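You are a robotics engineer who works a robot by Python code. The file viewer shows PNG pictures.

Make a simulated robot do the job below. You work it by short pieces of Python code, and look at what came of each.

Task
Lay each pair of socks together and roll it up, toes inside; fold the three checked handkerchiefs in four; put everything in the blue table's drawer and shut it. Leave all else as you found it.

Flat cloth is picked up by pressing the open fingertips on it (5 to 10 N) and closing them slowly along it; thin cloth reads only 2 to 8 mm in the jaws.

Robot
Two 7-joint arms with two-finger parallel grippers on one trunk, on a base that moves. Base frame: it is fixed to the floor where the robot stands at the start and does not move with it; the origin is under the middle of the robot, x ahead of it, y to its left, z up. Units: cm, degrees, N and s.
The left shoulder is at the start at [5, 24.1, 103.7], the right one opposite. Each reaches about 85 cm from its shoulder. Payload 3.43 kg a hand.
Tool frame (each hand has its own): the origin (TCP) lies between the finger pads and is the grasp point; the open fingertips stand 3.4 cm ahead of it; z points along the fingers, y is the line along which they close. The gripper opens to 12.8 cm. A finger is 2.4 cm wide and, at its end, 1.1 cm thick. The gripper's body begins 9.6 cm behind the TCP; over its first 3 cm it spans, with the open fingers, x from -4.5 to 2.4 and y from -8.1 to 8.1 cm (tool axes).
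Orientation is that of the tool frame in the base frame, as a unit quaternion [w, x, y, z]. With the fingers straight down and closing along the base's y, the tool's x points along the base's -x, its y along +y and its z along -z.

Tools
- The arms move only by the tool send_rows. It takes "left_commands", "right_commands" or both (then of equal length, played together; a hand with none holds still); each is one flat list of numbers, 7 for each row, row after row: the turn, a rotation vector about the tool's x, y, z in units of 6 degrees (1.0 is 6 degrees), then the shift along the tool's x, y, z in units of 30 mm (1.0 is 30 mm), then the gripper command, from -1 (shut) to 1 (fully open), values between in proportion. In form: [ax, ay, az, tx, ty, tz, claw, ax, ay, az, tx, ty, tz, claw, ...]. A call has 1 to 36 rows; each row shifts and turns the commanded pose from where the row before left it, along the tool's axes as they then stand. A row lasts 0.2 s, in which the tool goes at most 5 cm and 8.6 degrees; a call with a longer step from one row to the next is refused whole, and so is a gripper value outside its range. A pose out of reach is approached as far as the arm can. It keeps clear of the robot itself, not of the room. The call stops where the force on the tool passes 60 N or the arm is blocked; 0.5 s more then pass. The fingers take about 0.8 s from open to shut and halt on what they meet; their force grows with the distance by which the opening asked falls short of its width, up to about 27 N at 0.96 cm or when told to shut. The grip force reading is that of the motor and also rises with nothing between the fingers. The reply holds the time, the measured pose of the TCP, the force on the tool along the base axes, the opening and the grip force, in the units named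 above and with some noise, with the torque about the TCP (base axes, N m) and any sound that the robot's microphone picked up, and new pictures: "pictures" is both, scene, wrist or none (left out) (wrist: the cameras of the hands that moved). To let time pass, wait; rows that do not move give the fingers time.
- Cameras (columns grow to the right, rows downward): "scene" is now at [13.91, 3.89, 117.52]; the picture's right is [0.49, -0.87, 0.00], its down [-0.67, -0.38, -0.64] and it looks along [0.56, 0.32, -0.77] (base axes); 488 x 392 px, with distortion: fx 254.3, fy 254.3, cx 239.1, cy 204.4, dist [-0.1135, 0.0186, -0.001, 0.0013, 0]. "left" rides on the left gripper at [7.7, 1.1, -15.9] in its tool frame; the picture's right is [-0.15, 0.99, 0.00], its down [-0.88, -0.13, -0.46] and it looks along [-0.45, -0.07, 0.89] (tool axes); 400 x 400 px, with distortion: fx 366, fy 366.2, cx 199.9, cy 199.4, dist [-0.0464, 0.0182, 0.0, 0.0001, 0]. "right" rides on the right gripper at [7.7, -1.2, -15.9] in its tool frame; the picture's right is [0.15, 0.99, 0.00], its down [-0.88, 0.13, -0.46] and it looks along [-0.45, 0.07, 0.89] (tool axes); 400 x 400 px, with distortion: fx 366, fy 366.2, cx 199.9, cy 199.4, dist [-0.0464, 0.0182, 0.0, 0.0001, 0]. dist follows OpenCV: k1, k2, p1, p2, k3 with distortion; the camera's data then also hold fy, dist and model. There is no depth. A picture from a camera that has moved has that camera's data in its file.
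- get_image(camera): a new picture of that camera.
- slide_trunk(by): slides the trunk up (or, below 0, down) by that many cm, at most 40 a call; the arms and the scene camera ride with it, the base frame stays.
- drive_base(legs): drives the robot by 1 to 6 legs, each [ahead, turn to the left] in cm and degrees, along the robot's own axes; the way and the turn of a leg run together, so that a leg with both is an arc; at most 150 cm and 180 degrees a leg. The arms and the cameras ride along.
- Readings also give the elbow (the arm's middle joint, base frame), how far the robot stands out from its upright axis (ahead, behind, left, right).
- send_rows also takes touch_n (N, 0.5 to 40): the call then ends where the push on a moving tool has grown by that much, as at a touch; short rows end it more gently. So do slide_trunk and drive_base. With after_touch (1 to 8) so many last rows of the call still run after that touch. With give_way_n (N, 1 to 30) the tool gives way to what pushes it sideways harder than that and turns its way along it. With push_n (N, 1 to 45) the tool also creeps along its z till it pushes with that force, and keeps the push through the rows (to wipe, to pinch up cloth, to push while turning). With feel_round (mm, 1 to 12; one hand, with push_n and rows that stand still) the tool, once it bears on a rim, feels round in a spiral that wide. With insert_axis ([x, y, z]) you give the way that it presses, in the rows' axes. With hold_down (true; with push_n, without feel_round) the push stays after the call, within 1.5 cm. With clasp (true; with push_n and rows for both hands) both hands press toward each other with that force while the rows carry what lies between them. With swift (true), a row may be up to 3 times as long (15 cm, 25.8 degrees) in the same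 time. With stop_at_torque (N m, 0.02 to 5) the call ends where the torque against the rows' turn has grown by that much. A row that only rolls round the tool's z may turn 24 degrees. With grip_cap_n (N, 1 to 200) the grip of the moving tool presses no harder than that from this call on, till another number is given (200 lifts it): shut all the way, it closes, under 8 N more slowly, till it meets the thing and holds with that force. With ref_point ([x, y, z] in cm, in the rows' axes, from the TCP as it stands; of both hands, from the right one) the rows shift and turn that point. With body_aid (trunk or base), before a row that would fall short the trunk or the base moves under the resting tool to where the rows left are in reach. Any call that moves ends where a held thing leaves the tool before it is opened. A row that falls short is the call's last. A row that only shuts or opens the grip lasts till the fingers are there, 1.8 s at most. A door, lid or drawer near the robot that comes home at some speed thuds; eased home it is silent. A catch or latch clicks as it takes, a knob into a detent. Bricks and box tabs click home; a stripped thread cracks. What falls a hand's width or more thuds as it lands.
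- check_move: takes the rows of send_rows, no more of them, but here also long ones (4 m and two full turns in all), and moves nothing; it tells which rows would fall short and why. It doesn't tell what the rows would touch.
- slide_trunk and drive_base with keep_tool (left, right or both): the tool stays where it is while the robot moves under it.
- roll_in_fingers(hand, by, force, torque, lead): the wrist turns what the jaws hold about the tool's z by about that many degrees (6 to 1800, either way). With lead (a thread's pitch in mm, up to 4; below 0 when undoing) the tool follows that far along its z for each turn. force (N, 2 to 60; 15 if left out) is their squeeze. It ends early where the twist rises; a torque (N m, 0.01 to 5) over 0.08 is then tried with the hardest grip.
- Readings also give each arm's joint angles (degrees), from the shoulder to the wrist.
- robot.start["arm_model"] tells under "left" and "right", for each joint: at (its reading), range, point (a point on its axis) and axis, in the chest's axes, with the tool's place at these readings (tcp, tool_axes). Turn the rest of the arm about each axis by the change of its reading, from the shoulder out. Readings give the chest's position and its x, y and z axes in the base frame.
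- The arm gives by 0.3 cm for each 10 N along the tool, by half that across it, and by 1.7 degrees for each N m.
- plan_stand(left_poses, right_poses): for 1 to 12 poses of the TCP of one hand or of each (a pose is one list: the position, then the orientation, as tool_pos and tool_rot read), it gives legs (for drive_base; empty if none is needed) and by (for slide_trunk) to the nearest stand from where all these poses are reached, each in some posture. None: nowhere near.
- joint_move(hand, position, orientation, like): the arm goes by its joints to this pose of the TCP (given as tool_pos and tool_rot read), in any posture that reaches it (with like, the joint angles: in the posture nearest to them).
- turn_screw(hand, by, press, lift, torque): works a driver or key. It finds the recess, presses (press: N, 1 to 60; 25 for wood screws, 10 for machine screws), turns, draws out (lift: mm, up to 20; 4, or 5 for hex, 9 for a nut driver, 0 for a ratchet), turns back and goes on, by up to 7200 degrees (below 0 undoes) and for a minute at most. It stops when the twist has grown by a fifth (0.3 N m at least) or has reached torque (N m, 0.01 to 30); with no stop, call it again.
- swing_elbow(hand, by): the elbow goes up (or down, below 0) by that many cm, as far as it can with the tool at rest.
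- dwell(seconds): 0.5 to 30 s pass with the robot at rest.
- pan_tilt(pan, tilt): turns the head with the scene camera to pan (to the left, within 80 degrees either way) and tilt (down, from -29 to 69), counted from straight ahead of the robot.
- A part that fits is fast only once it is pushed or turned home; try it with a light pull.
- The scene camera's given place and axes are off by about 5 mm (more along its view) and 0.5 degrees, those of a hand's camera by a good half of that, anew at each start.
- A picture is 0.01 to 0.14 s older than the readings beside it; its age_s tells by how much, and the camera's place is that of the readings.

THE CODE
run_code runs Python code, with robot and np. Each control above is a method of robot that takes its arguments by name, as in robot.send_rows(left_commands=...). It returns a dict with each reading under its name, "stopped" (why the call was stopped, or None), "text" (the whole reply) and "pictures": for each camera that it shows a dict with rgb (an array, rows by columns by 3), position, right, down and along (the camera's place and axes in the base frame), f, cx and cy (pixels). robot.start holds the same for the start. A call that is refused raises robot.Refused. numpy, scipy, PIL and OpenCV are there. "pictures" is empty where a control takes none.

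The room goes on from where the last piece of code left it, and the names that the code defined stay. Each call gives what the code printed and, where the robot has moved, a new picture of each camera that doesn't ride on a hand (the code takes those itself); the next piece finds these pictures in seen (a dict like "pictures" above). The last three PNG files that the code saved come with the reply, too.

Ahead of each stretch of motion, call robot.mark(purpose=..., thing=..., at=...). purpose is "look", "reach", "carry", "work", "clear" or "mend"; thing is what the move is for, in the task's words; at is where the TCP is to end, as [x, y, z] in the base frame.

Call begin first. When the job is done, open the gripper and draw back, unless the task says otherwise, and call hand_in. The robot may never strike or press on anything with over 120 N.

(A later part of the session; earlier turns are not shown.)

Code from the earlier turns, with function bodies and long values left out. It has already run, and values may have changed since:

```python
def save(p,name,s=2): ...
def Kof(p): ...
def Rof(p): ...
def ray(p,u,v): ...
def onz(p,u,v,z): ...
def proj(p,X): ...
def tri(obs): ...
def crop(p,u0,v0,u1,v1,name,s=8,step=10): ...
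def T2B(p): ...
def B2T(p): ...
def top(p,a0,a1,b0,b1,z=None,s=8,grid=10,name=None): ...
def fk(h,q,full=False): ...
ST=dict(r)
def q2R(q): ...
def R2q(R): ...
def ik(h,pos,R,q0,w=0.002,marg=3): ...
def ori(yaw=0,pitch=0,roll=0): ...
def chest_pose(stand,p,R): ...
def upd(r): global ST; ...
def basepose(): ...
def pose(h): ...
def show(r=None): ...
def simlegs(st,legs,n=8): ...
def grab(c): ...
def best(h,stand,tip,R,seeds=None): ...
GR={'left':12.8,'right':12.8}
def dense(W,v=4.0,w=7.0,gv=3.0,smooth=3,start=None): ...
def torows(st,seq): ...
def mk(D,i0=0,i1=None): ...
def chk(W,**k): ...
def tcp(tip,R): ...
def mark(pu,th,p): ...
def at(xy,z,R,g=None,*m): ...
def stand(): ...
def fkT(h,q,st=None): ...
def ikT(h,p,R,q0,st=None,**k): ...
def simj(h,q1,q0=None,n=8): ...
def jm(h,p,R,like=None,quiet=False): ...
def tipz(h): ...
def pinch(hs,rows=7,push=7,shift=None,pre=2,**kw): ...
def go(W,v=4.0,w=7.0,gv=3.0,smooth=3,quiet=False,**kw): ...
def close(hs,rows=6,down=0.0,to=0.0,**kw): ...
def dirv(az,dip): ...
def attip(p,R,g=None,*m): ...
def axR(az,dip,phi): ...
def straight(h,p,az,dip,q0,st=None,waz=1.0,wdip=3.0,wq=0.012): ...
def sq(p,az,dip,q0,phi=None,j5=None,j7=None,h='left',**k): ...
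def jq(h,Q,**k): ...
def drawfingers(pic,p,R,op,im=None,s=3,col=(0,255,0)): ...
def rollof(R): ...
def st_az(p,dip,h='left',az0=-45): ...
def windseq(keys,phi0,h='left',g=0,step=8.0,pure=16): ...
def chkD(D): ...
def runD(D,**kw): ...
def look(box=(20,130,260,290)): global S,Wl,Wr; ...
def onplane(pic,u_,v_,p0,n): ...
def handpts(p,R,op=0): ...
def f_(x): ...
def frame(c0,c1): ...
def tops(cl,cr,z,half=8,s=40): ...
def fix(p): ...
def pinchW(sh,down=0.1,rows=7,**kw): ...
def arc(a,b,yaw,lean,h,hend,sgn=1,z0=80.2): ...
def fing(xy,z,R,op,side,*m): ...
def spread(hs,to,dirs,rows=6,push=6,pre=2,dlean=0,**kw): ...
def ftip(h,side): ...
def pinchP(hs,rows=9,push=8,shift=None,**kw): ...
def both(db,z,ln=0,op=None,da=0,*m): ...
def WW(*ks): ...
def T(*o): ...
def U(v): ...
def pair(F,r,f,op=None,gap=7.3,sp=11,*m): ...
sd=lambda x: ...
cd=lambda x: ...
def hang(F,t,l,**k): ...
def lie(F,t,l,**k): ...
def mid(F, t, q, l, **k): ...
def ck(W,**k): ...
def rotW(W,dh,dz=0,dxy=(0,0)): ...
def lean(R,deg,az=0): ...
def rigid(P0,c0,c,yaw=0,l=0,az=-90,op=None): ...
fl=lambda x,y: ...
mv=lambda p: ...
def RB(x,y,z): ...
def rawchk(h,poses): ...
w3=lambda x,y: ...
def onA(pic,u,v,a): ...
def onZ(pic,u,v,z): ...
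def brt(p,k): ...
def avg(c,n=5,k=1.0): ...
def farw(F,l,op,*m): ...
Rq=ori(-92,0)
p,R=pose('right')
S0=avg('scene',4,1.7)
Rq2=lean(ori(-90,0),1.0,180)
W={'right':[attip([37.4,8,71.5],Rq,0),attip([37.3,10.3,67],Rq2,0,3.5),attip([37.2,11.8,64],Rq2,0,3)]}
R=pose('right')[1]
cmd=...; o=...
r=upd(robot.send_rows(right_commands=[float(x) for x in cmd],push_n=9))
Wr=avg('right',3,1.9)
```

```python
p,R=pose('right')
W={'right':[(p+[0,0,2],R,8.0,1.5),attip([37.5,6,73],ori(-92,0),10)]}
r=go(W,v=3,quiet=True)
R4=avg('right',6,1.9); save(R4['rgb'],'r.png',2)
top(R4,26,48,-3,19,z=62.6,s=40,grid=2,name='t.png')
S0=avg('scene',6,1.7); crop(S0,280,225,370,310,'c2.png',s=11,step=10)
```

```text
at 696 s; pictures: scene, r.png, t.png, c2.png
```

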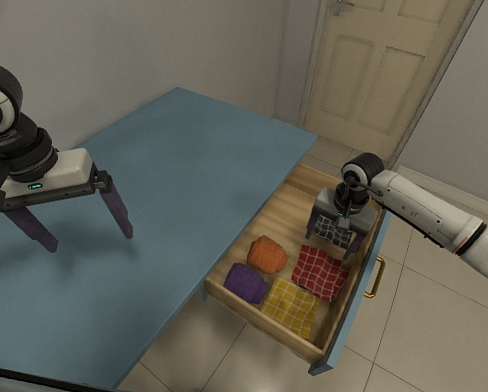

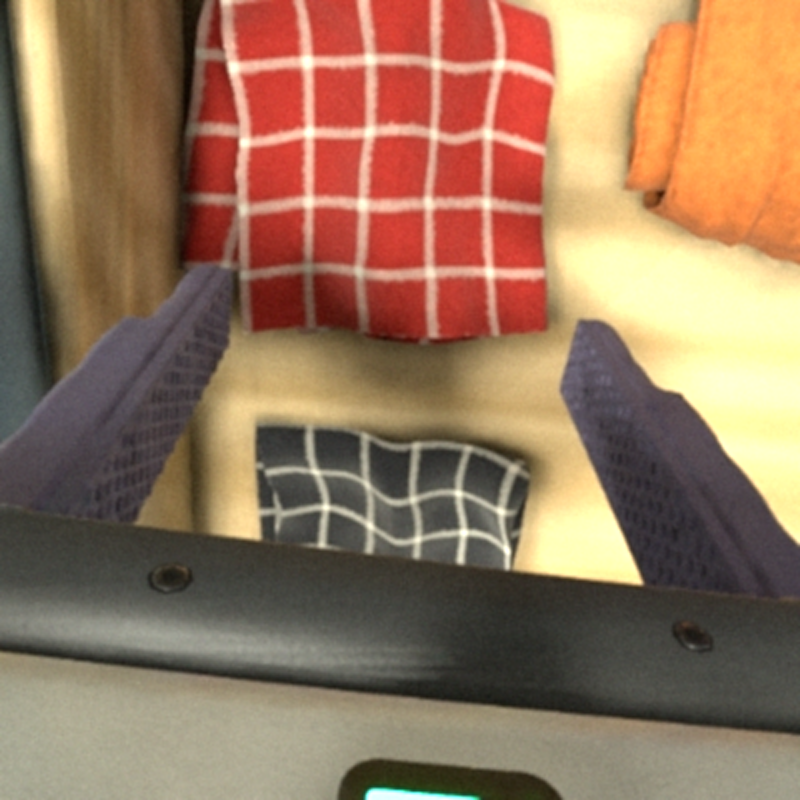

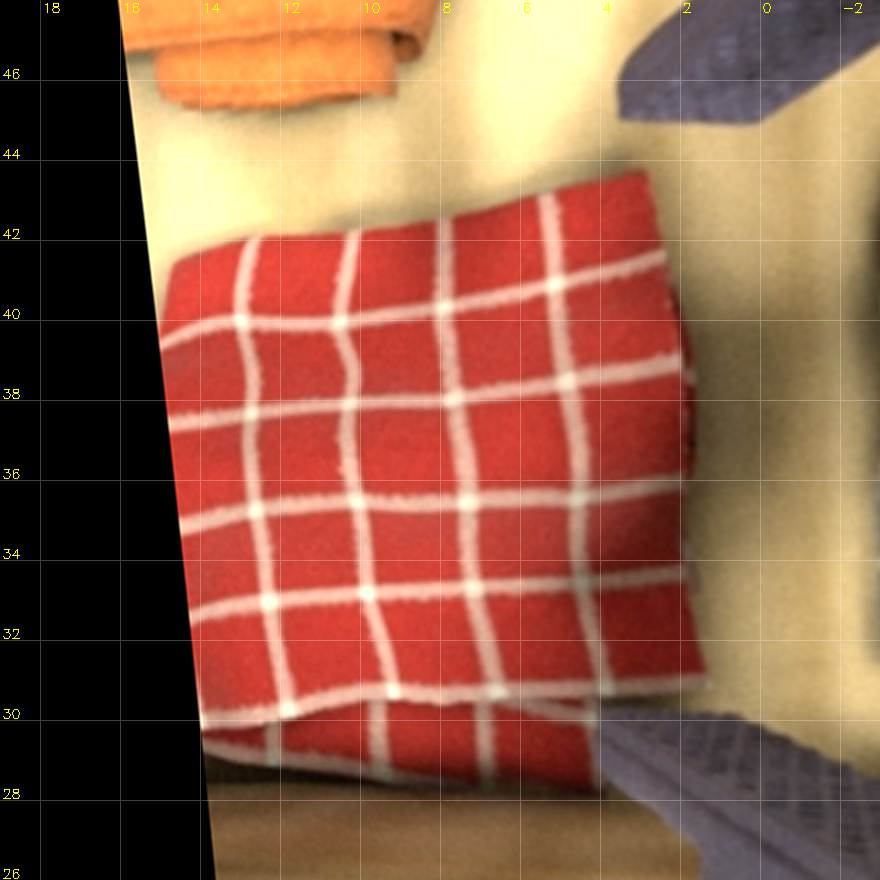

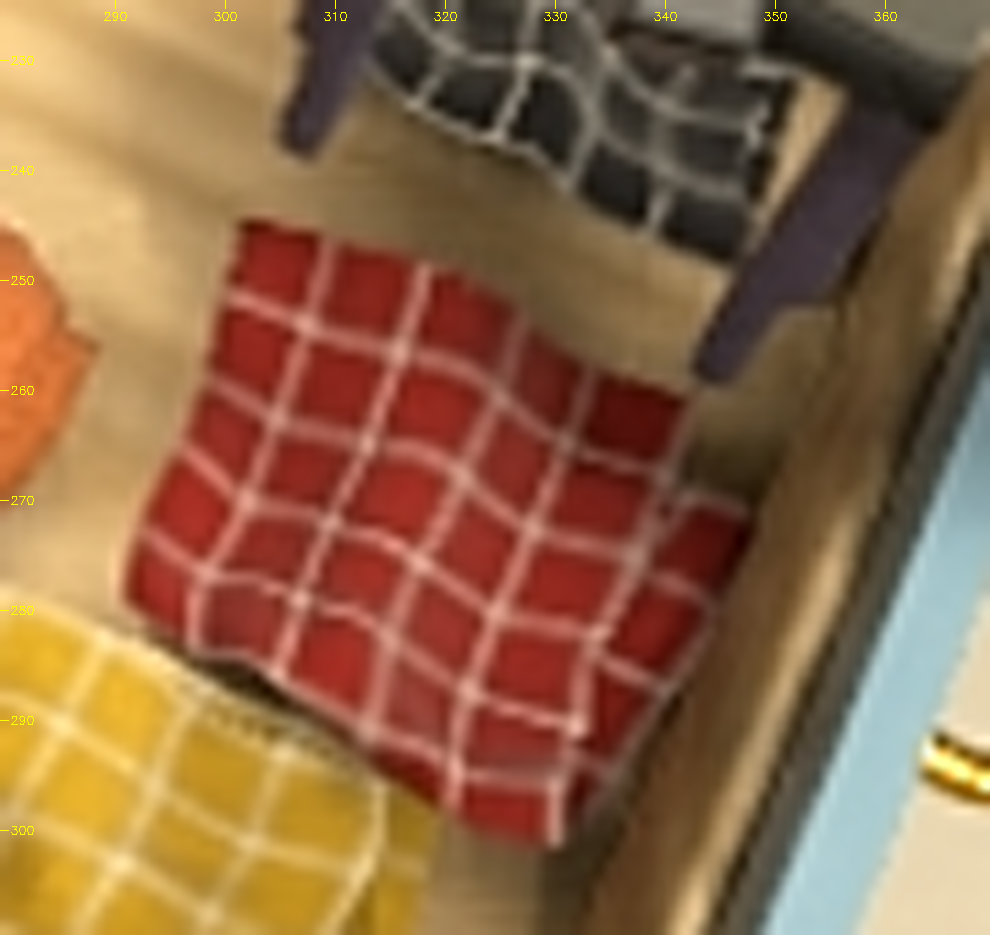

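```python
R5=avg('right',12,2.0)
crop(R5,85,120,285,185,'c.png',s=7,step=10)
Sx=fix(S0)
for nm,a_,b_ in [('L1 corner',(341.7,260.5),(123,166)),('far corner',(301.5,244.5),(273,165)),('s9 1',(331,265),(155,136)),('s9 2',(324.8,260.5),(180,136)),('s9 3',(315.7,256.3),(215,136)),('s9 4',(307.3,253.7),(245,136.5)),('s8 2',(321.7,268.5),(182,103)),('s8 3',(313,264.7),(214.5,102)),('L4 s1 end',(341.5,269.7),(114,132))]:
    print(nm,T((Sx,*a_),(R5,*b_)))
```

```text
L1 corner (array([31.1,  1.1, 61.8]), [0.31, 0.31])
far corner (array([44.5,  1.7, 59.7]), [0.06, 0.06])
s9 1 (array([33.4,  3.5, 60.1]), [0.11, 0.11])
s9 2 (array([35.7,  4.3, 62. ]), [0.12, 0.12])
s9 3 (array([38.7,  4.7, 62.2]), [0.15, 0.15])
s9 4 (array([41.3,  4.5, 60.9]), [0.12, 0.12])
s8 2 (array([35.5,  6.9, 61.3]), [0.03, 0.03])
s8 3 (array([38.2,  7.3, 61.5]), [0.09, 0.09])
L4 s1 end (array([30.1,  3.9, 61.5]), [0.19, 0.19])
at 696 s; pictures: c.png
```

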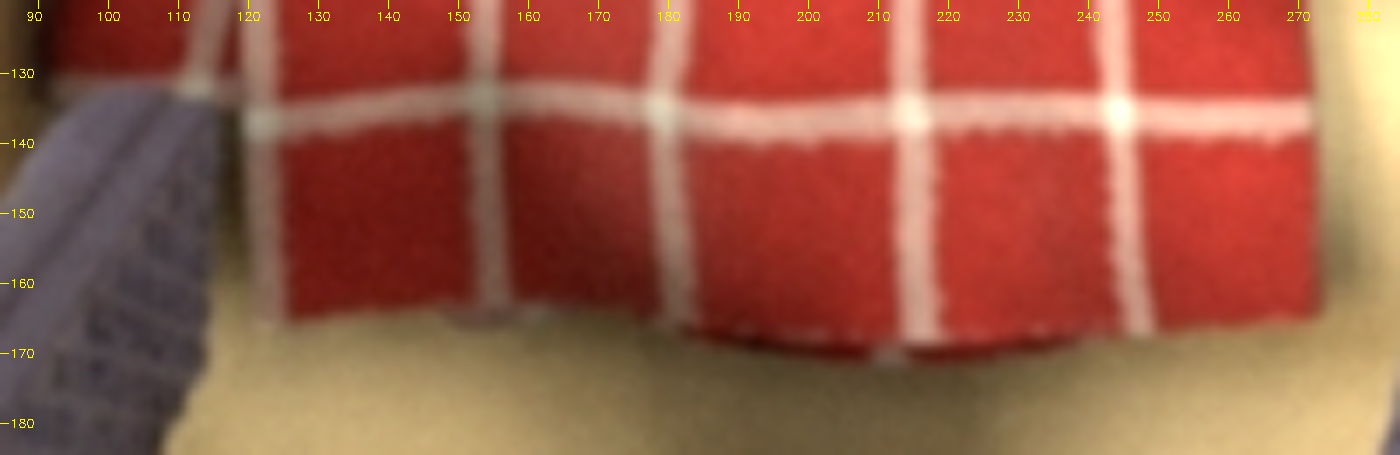

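```python
Rs_=lean(ori(-90,0),3,0)
def nearw(F,*m):
    return (np.array(F,float)+Rs_[:,1]*6.35-Rs_[:,2]*3.4,Rs_,12.8)+tuple(m)
W={'right':[nearw([34.3,2.55,65.0]),nearw([34.3,2.55,63.2],1.5),nearw([34.3,2.55,62.4],1.5)]}
t=ck(W,v=3); print(t)
if 'every' in t:
    mark('mend','red handkerchief',nearw([31.9,2.6,62.3])[0])
    r=go(W,v=3,quiet=True); print(ftip('right',1),ftip('right',-1),B2T(ST['right_ft_force']))
    Wr=avg('right',3,1.9); crop(Wr,0,0,400,290,'c.png',s=3,step=20)
    top(Wr,26,48,-3,19,z=62.4,s=40,grid=2,name='t.png')
```

```text
8: every row is in reach
[47.34  2.54 63.03] [33.97  2.61 62.36] [1.6 1.1 1.3]
at 698 s; pictures: scene, c.png, t.png
```

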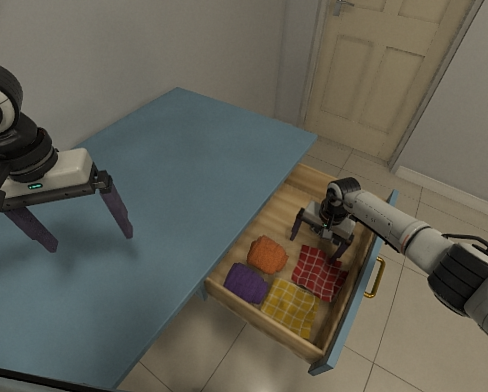

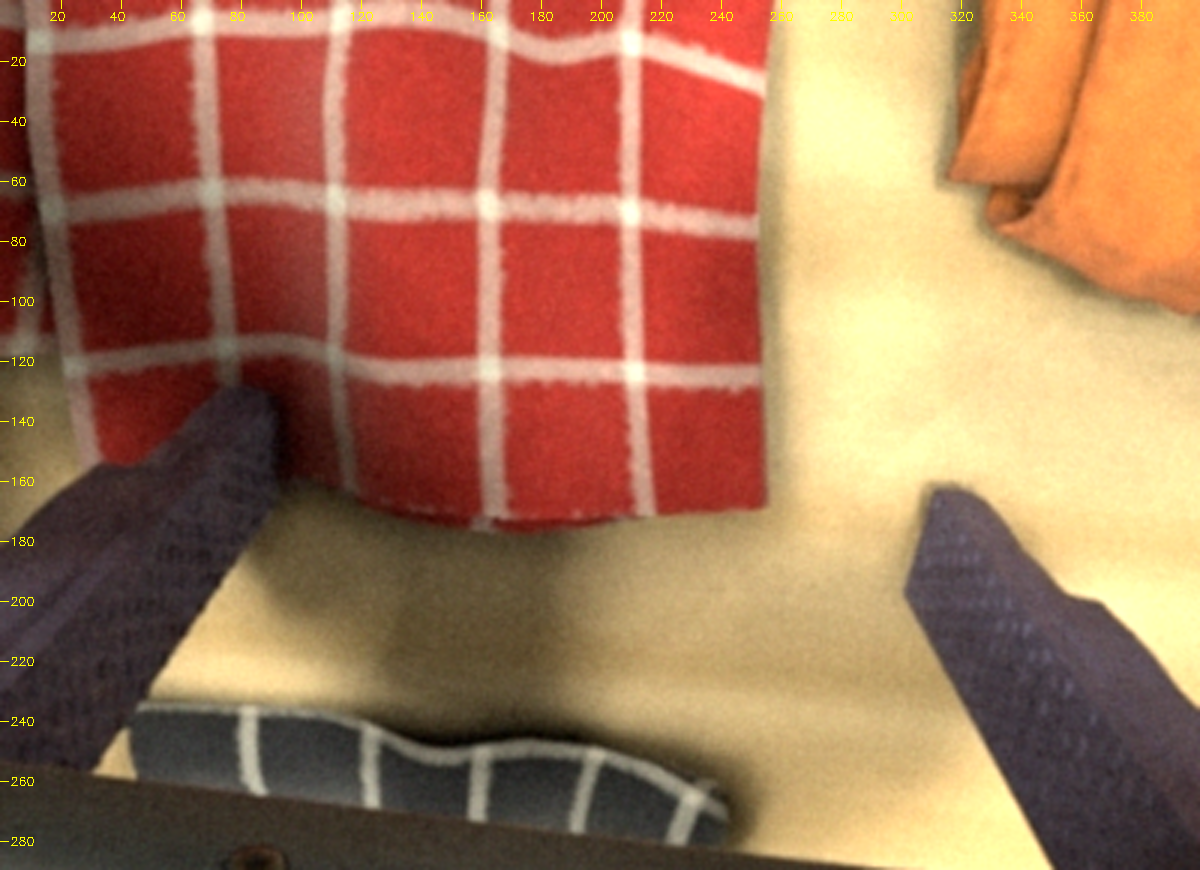

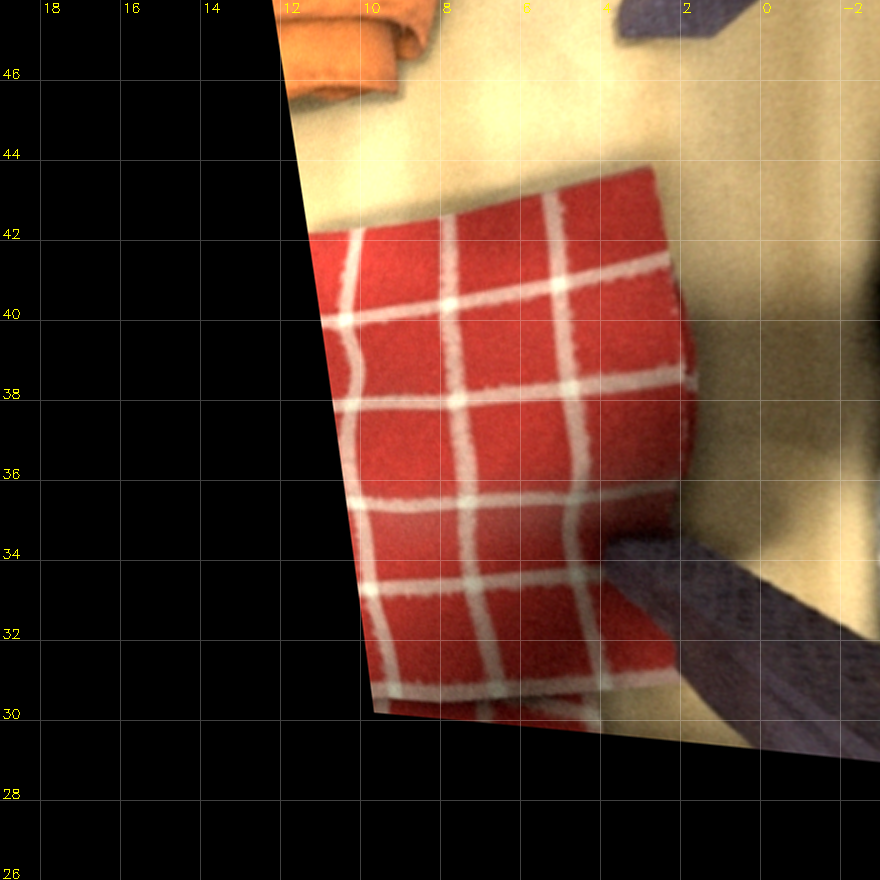

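```python
R=pose('right')[1]; s=R.T@np.array([-2.6,0.25,0])/3/5
cmd=[0,0,0,0,0,0,1]*3+[0,0,0,*s,1]*5
r=upd(robot.send_rows(right_commands=[float(x) for x in cmd],push_n=5)); show(r); print(ftip('right',1),ftip('right',-1))
p,R=pose('right')
W={'right':[(p+[0,0,2.5],R,12.8,1.5),attip([37.5,6.5,73],ori(-92,0),12.8)]}
r=go(W,v=3,quiet=True)
R6=avg('right',8,1.9); save(R6['rgb'],'r.png',2)
top(R6,26,48,-3,19,z=62.6,s=40,grid=2,name='t.png')
S0=avg('scene',6,1.7); crop(S0,280,225,370,310,'c2.png',s=11,step=10)
```

```text
t 699.6 stopped None base [ 29.6   60.98 -60.8 ] zc 118.6
  left [72.08 43.95 97.35] z [-0.  0. -1.] y [ 0.67  0.74 -0.  ] open 12.73 gf 0.0 F [ 0.47 -0.18 -0.4 ] q [80.8, 69.1, -74.6, 126.0, 91.5, -97.4, 75.1]
  right [38.03  2.77 65.98] z [ 0.04  0.   -1.  ] y [ 1.   -0.01  0.04] open 12.56 gf 0.0 F [3.25 1.22 6.8 ] q [51.6, 19.8, -69.3, 47.2, -119.3, 68.1, -124.8]
  > right joints allow a turn about the tool's z of: [310.0, -50.0]
[44.85  2.72 62.87] [31.5   2.81 62.29]
at 701 s; pictures: scene, r.png, t.png, c2.png
```

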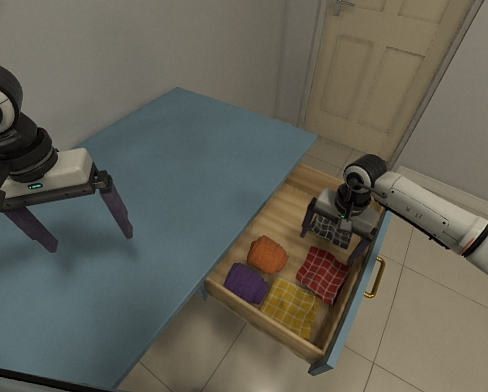

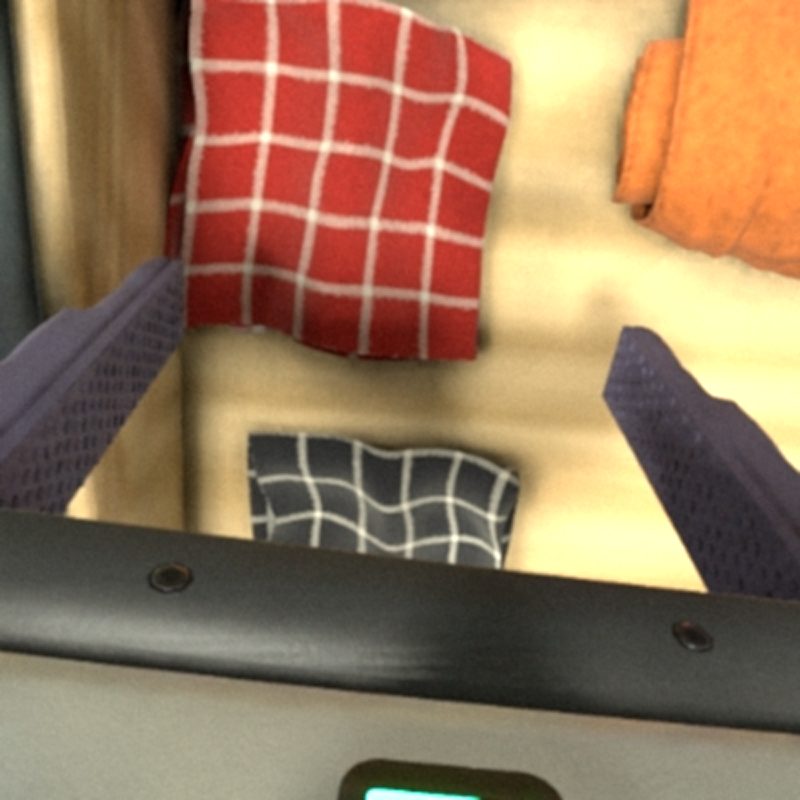

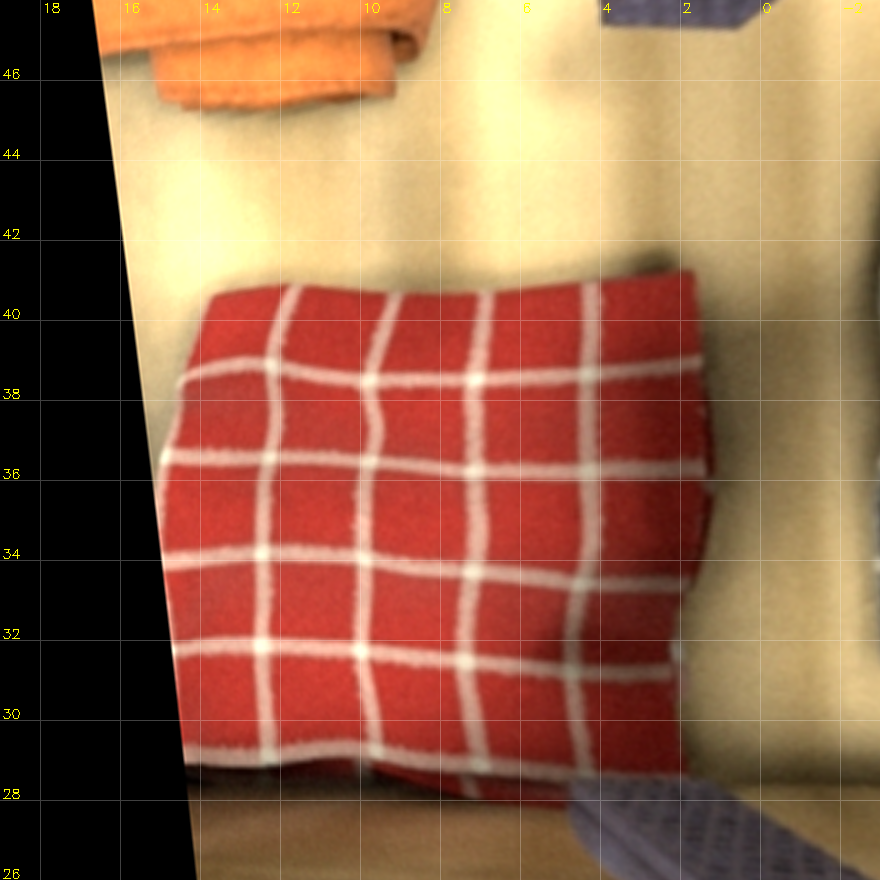

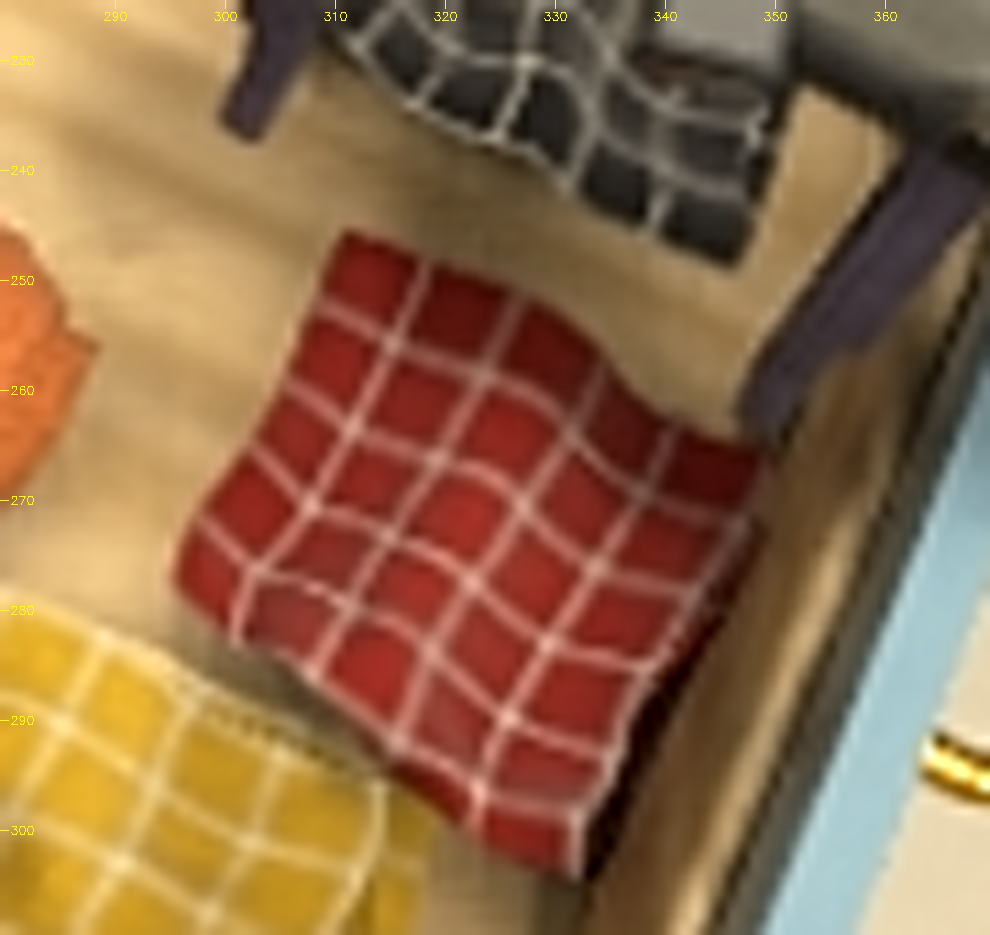

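```python
print('L4 edge on wall',onA(R6,84,122,28.4),onA(R6,86,98,28.4),'L1 corner',onZ(R6,94,163,63))
RC=lean(ori(-100,0),43,0)
W={'right':[attip([35,6.5,81.5],lean(ori(-93,0),6,0),8),attip([25,6.4,83],lean(ori(-97,0),25,0),2),attip([21,6.3,78.5],lean(ori(-100,0),40,0),0),attip([22.5,6.3,74.4],RC,0,1.5)]}
t=ck(W); print(t)
print(ck({'right':W['right']+[attip([24.5,6.3,74.4],RC,0),attip([56.3,6.3,74.4],RC,0)]}))
print(handpts(*attip([55.4,6.3,74.4],RC)[:2],0).round(1))
```

```text
L4 edge on wall [28.4   5.82 64.17] [28.4   7.52 63.47] L1 corner [28.84  1.99 63.  ]
11: every row is in reach
20: every row is in reach
[[40.9  5.2 78.7]
 [51.6  2.7 88.6]
 [41.5  9.9 79.2]
 [52.2  7.4 89.2]
 [43.8  2.4 81.4]
 [39.4  2.4 86. ]
 [48.1  1.3 85.4]
 [43.8  1.3 90.1]
 [40.  11.9 90.5]
 [42.7 11.9 87.6]
 [43.4 11.1 93.7]
 [46.1 11.1 90.8]
 [40.5 16.3 91. ]
 [43.2 16.3 88.1]
 [44.  15.4 94.2]
 [46.7 15.4 91.3]
 [54.5  5.3 73.5]
 [56.   4.9 75. ]
 [54.8  7.7 73.8]
 [56.3  7.3 75.3]]
at 701 s; pictures: scene
```

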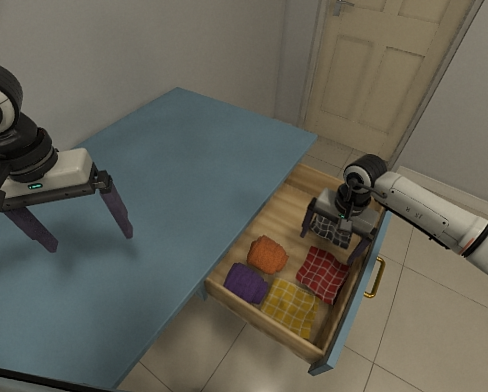

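```python
mark('reach','drawer front',attip([23.9,6.3,74.4],RC)[0])
r=go(W)
SF=avg('scene',8,1.6); crop(SF,195,180,375,360,'c.png',s=7,step=20)
Wr=grab('right'); save(Wr['rgb'],'r.png',2)
```

```text
t 704.0 stopped None base [ 29.6   60.98 -60.8 ] zc 118.6
  left [72.08 43.9  97.35] z [-0.  0. -1.] y [ 0.67  0.74 -0.  ] open 12.73 gf 0.0 F [ 0.24  0.34 -0.5 ] q [80.8, 69.1, -74.6, 126.0, 91.5, -97.4, 75.2]
  right [20.23  6.32 76.81] z [ 0.68 -0.   -0.73] y [ 0.72 -0.17  0.67] open 0.0 gf 19.3 F [-1.19  1.1   0.6 ] q [19.1, 73.0, -49.6, 89.1, -58.0, 40.5, -160.2]
  > right joints allow a turn about the tool's z of: [360.0, -10.0]
at 704 s; pictures: scene, c.png, r.png
```

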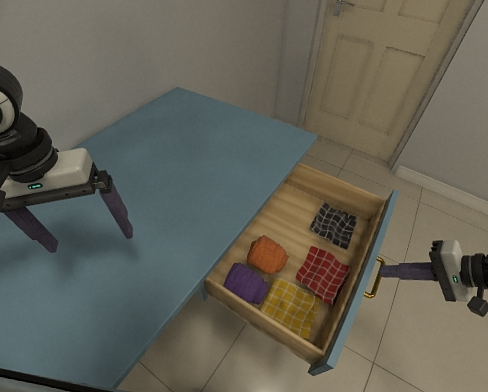

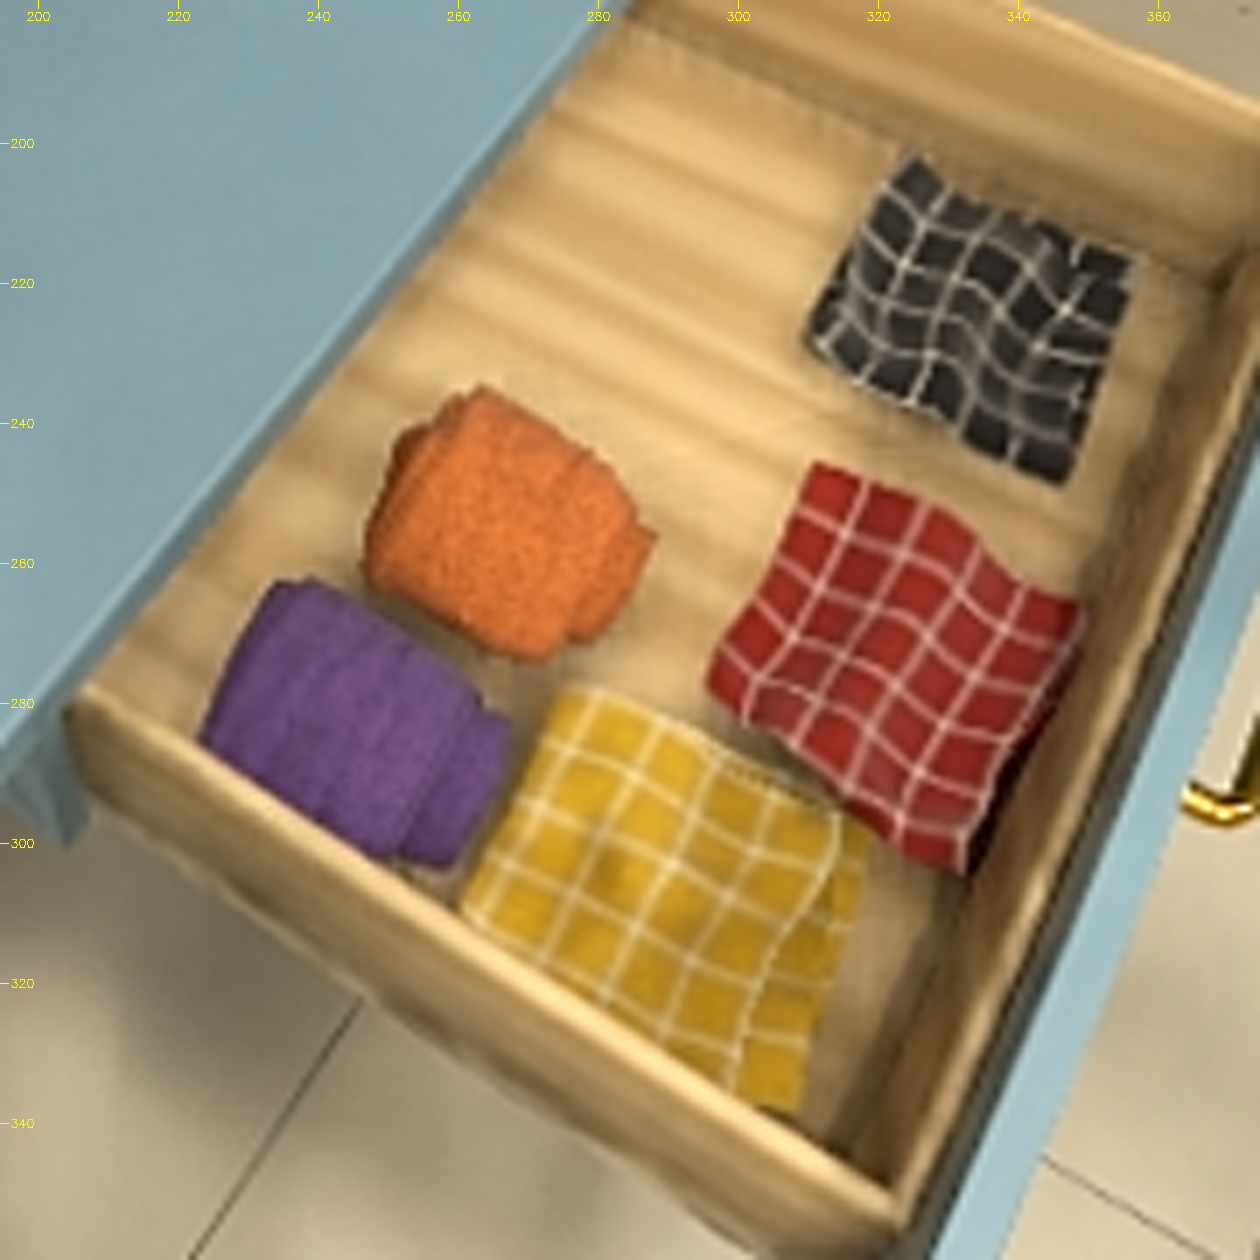

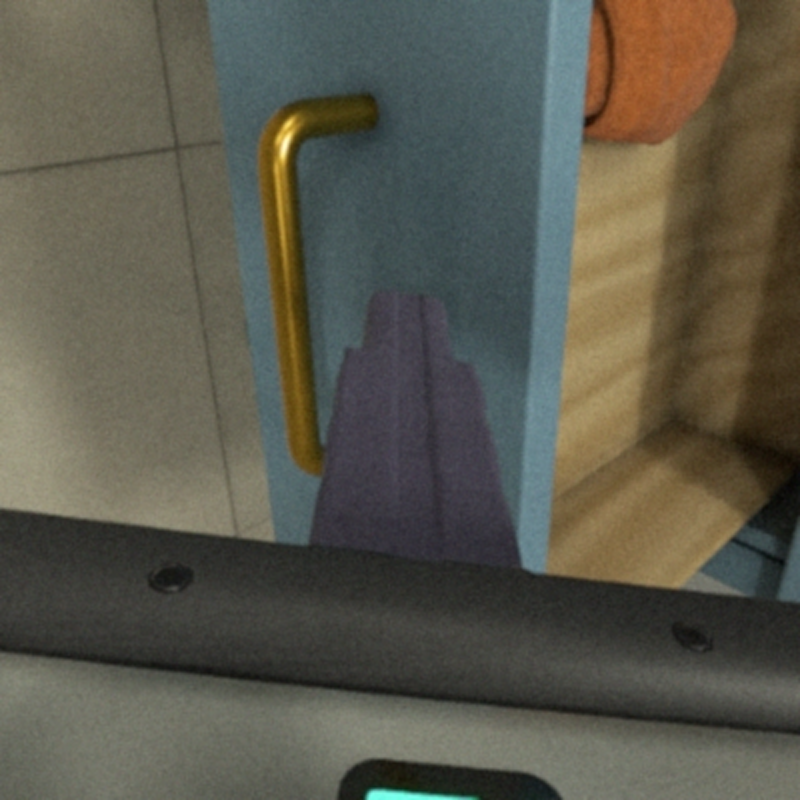

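```python
W={'right':[attip([24.6,6.3,74.4],RC,0,4),attip([27,6.3,74.4],RC,0,2),attip([49.5,6.3,74.4],RC,0),attip([52.3,6.3,74.4],RC,0,3)]}
t=ck(W,v=1.8); print(t)
if 'every' in t:
    mark('work','drawer',attip([55.4,6.3,74.4],RC)[0])
    r=go(W,v=1.8); look(None)
```

```text
24: every row is in reach
t 709.1 stopped None base [ 29.6   60.98 -60.8 ] zc 118.6
  left [71.99 43.98 97.42] z [-0.  0. -1.] y [ 0.67  0.74 -0.  ] open 12.73 gf 0.0 F [ 0.54  0.01 -0.3 ] q [80.7, 69.1, -74.6, 126.0, 91.5, -97.4, 75.1]
  right [49.05  6.22 76.99] z [ 0.67  0.01 -0.74] y [ 0.73 -0.17  0.66] open 0.0 gf 19.2 F [-18.92   3.73   4.3 ] q [46.9, 33.2, -64.4, 74.1, -98.2, 43.5, -118.2]
  > right joints allow a turn about the tool's z of: [330.0, -50.0]
at 709 s; pictures: scene, w.png
```

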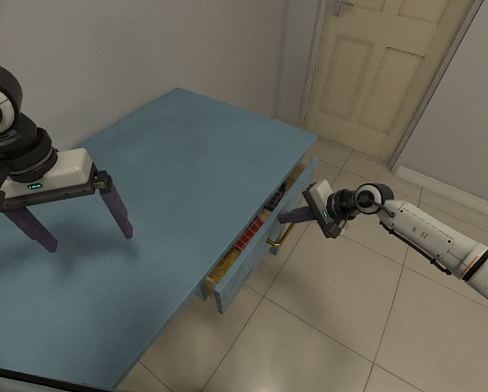

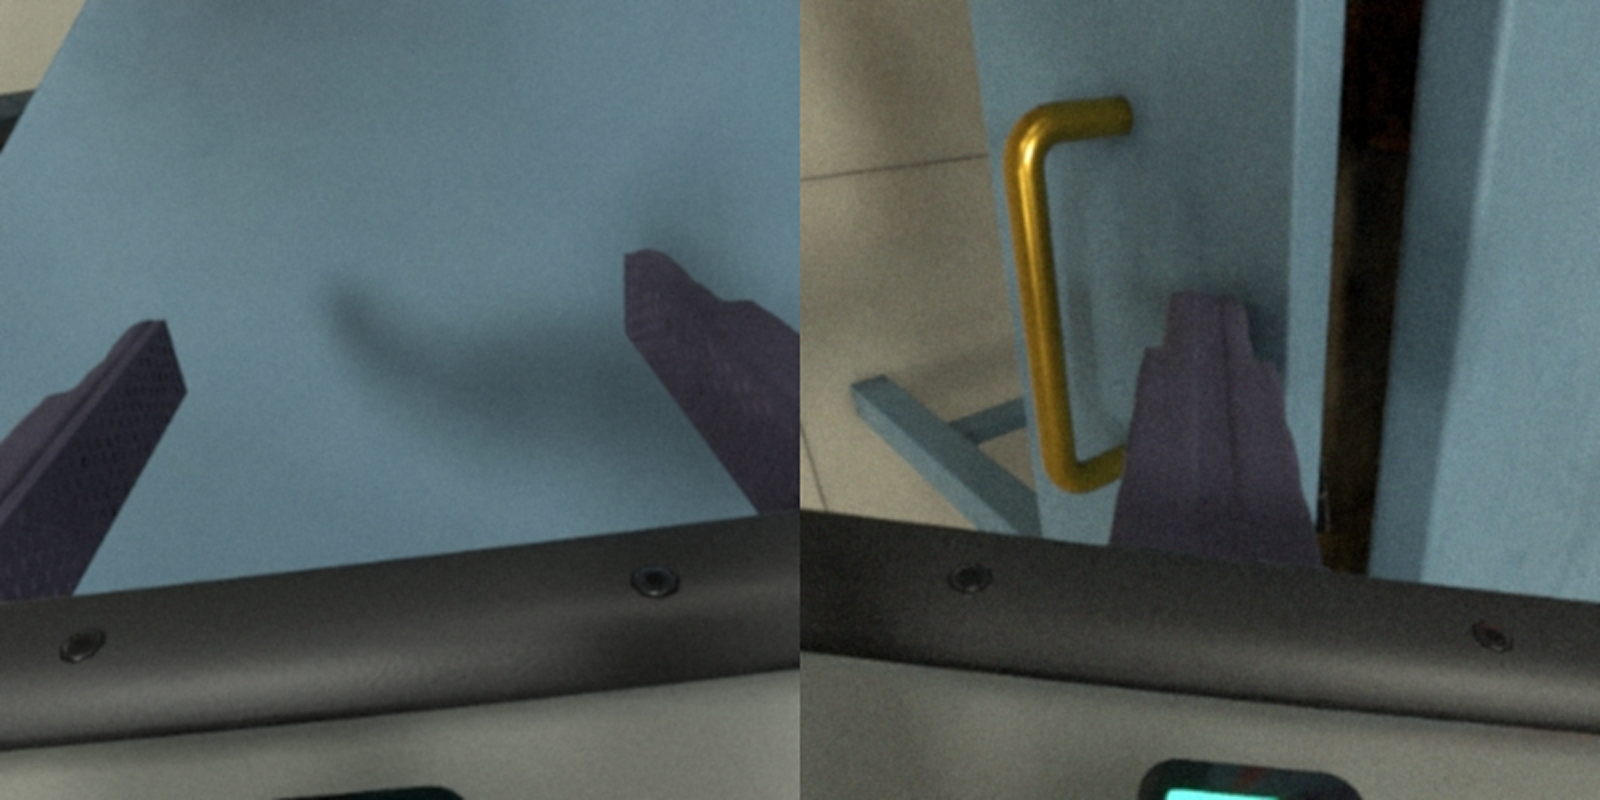

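```python
R=pose('right')[1]; s=R.T@np.array([5.0,0,0])/3/13
r=upd(robot.send_rows(right_commands=[float(x) for x in [0,0,0,*s,-1]*13],touch_n=11)); show(r)
p,R=pose('right'); print('tip',p+R[:,2]*3.4)
look(None)
```

```text
t 712.0 stopped None base [ 29.58  60.98 -60.8 ] zc 118.6
  left [71.92 43.98 97.46] z [-0.  0. -1.] y [ 0.67  0.74 -0.  ] open 12.73 gf 0.0 F [ 0.7  0.7 -0.2] q [80.7, 69.1, -74.6, 126.0, 91.5, -97.4, 75.1]
  right [53.55  6.21 77.01] z [ 0.67  0.01 -0.74] y [ 0.74 -0.17  0.66] open 0.0 gf 19.7 F [-25.61   5.55   8.5 ] q [50.2, 25.2, -65.7, 66.1, -99.8, 44.1, -117.5]
  > right joints allow a turn about the tool's z of: [320.0, -50.0]
  > heard: thud
tip [55.82  6.25 74.48]
at 712 s; pictures: scene, w.png
```

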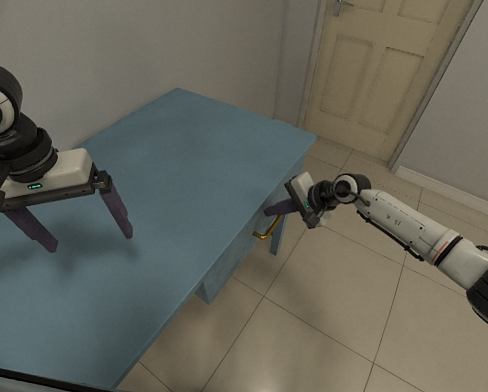

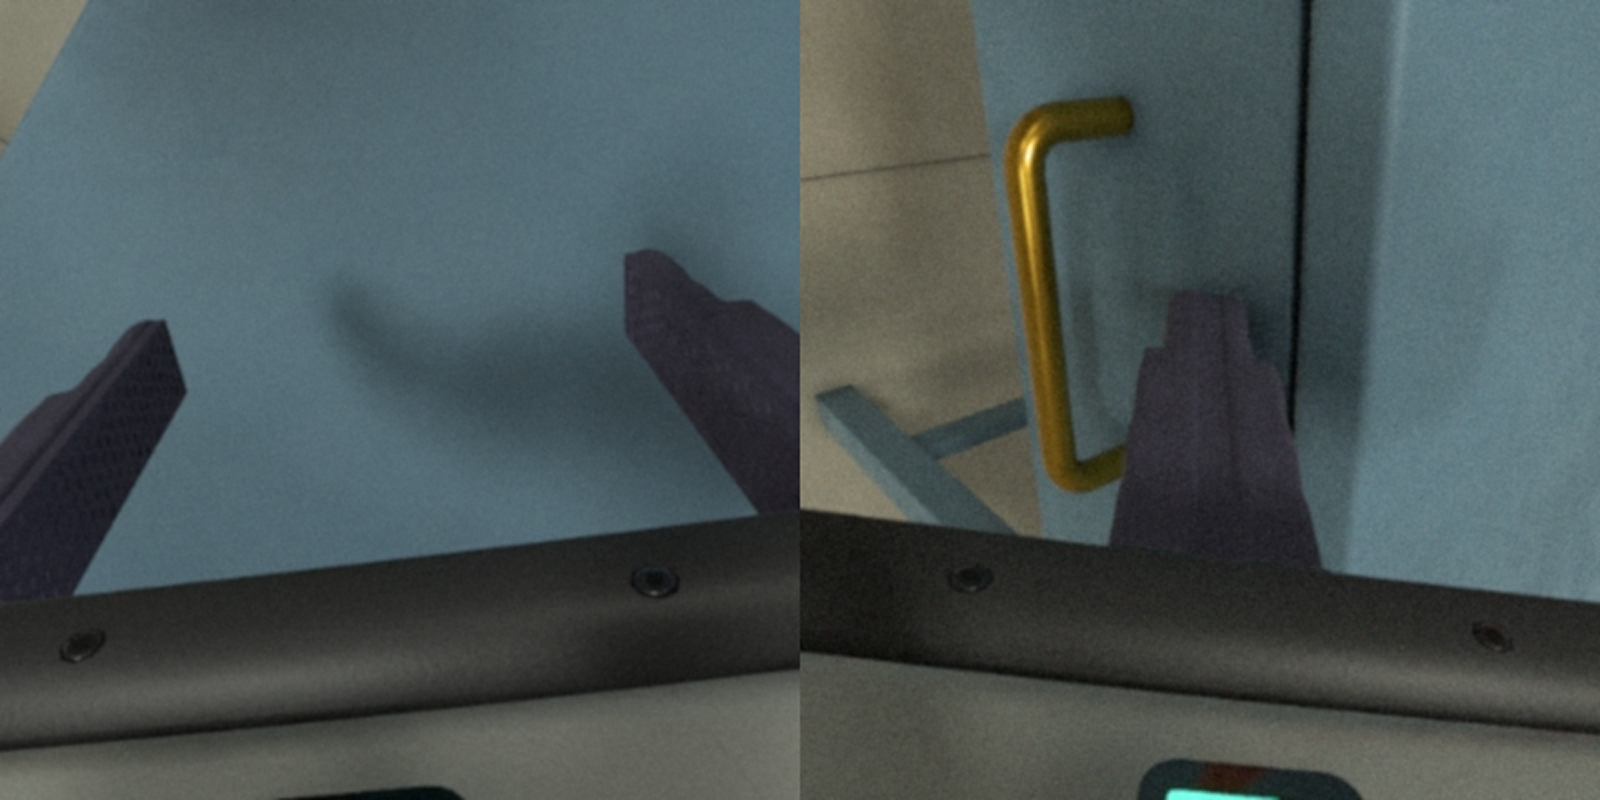

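```python
Wc=Wr
p,R=pose('right')
W={'right':[(p+[-3,0,1.5],R,0,2),(p+[-9,0.5,6],R,5),(p+[-17,2,13],lean(ori(-100,0),32,0),12.8)]}
t=ck(W); print(t)
if 'every' in t:
    mark('clear','drawer',W['right'][-1][0])
    r=go(W); look(None); save(brt(Wr,1.3)['rgb'],'r.png',2)
    top(brt(Wr,1.4),44,62,-8,20,z=70.35,s=30,grid=2,name='t.png')
```

```text
9: every row is in reach
t 714.3 stopped None base [ 29.6   60.98 -60.8 ] zc 118.6
  left [72.11 43.92 97.36] z [-0.  0. -1.] y [ 0.67  0.74 -0.  ] open 12.73 gf 0.1 F [ 0.9  0.4 -0.8] q [80.8, 69.1, -74.6, 126.0, 91.6, -97.4, 75.1]
  right [37.71  8.46 89.69] z [ 0.55 -0.01 -0.84] y [ 0.82 -0.19  0.54] open 12.79 gf 0.0 F [-0.07  0.67 -0.1 ] q [54.3, 57.1, -61.4, 106.0, -98.5, 60.9, -98.7]
  > right joints allow a turn about the tool's z of: [270.0, -70.0]
at 714 s; pictures: scene, w.png, r.png, t.png
```

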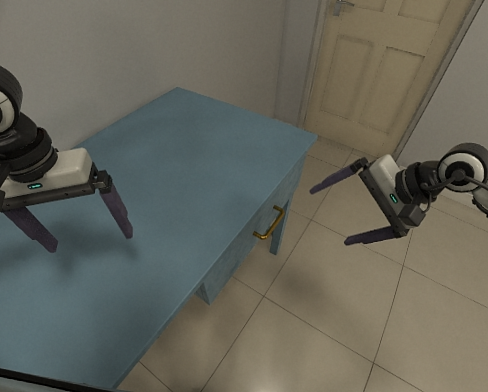

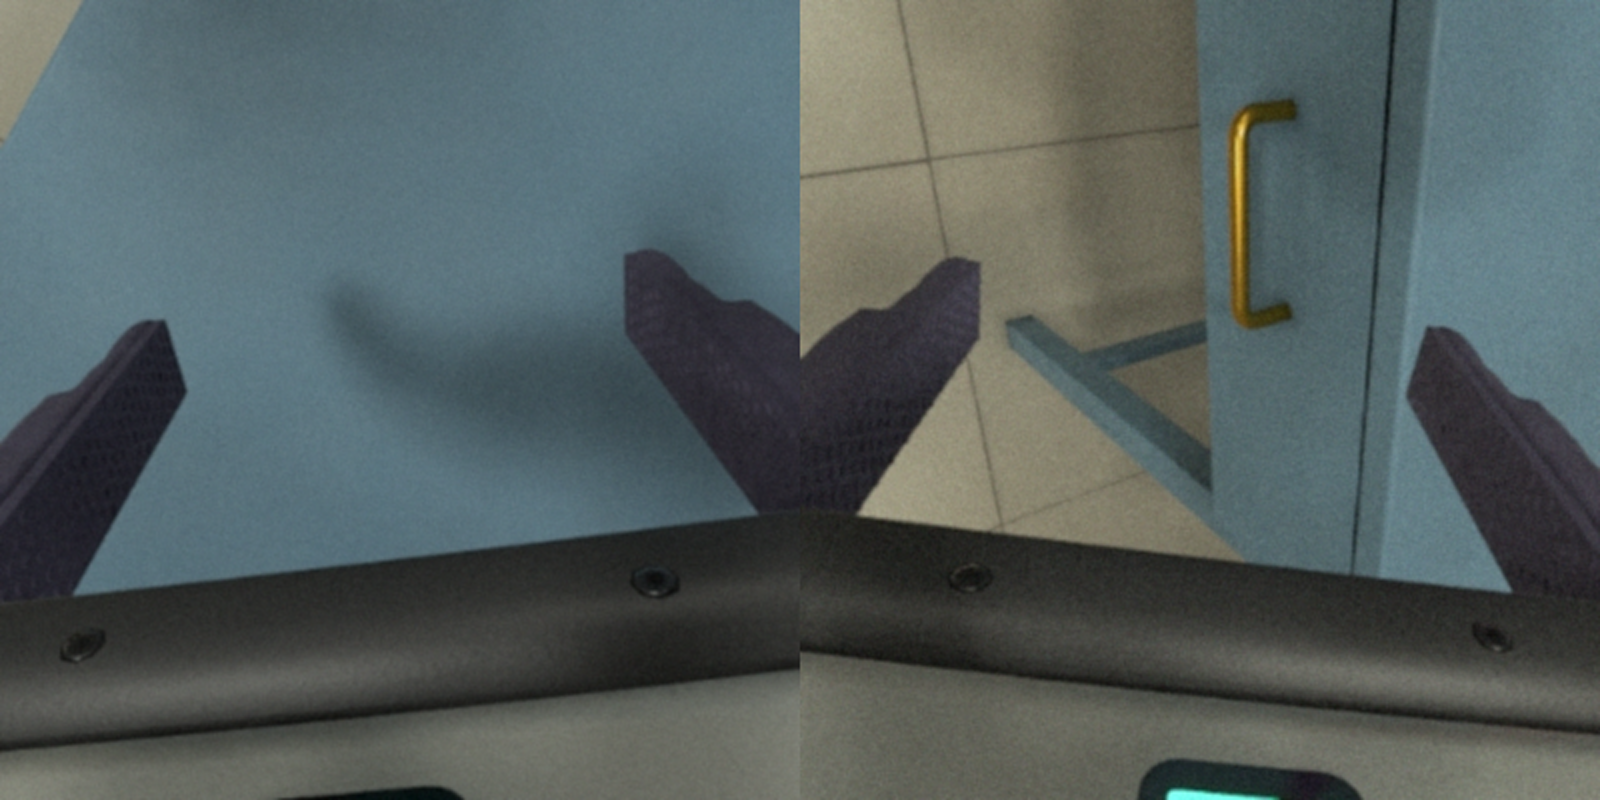

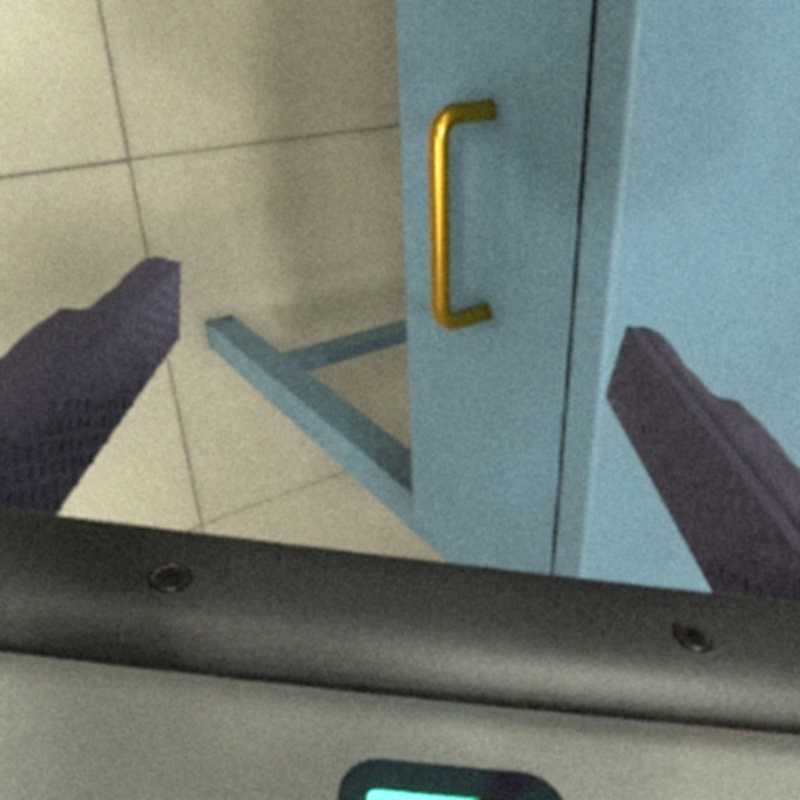

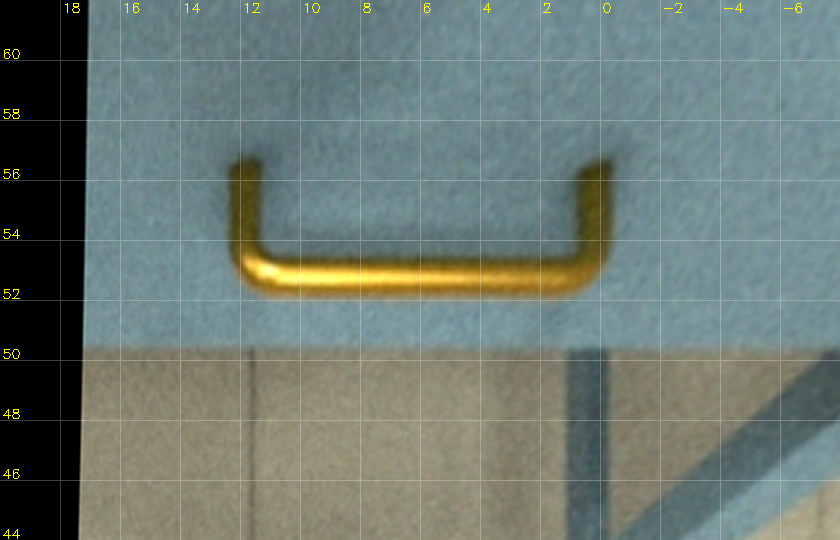

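Request:
hand_in()

```text
Handed in.
```

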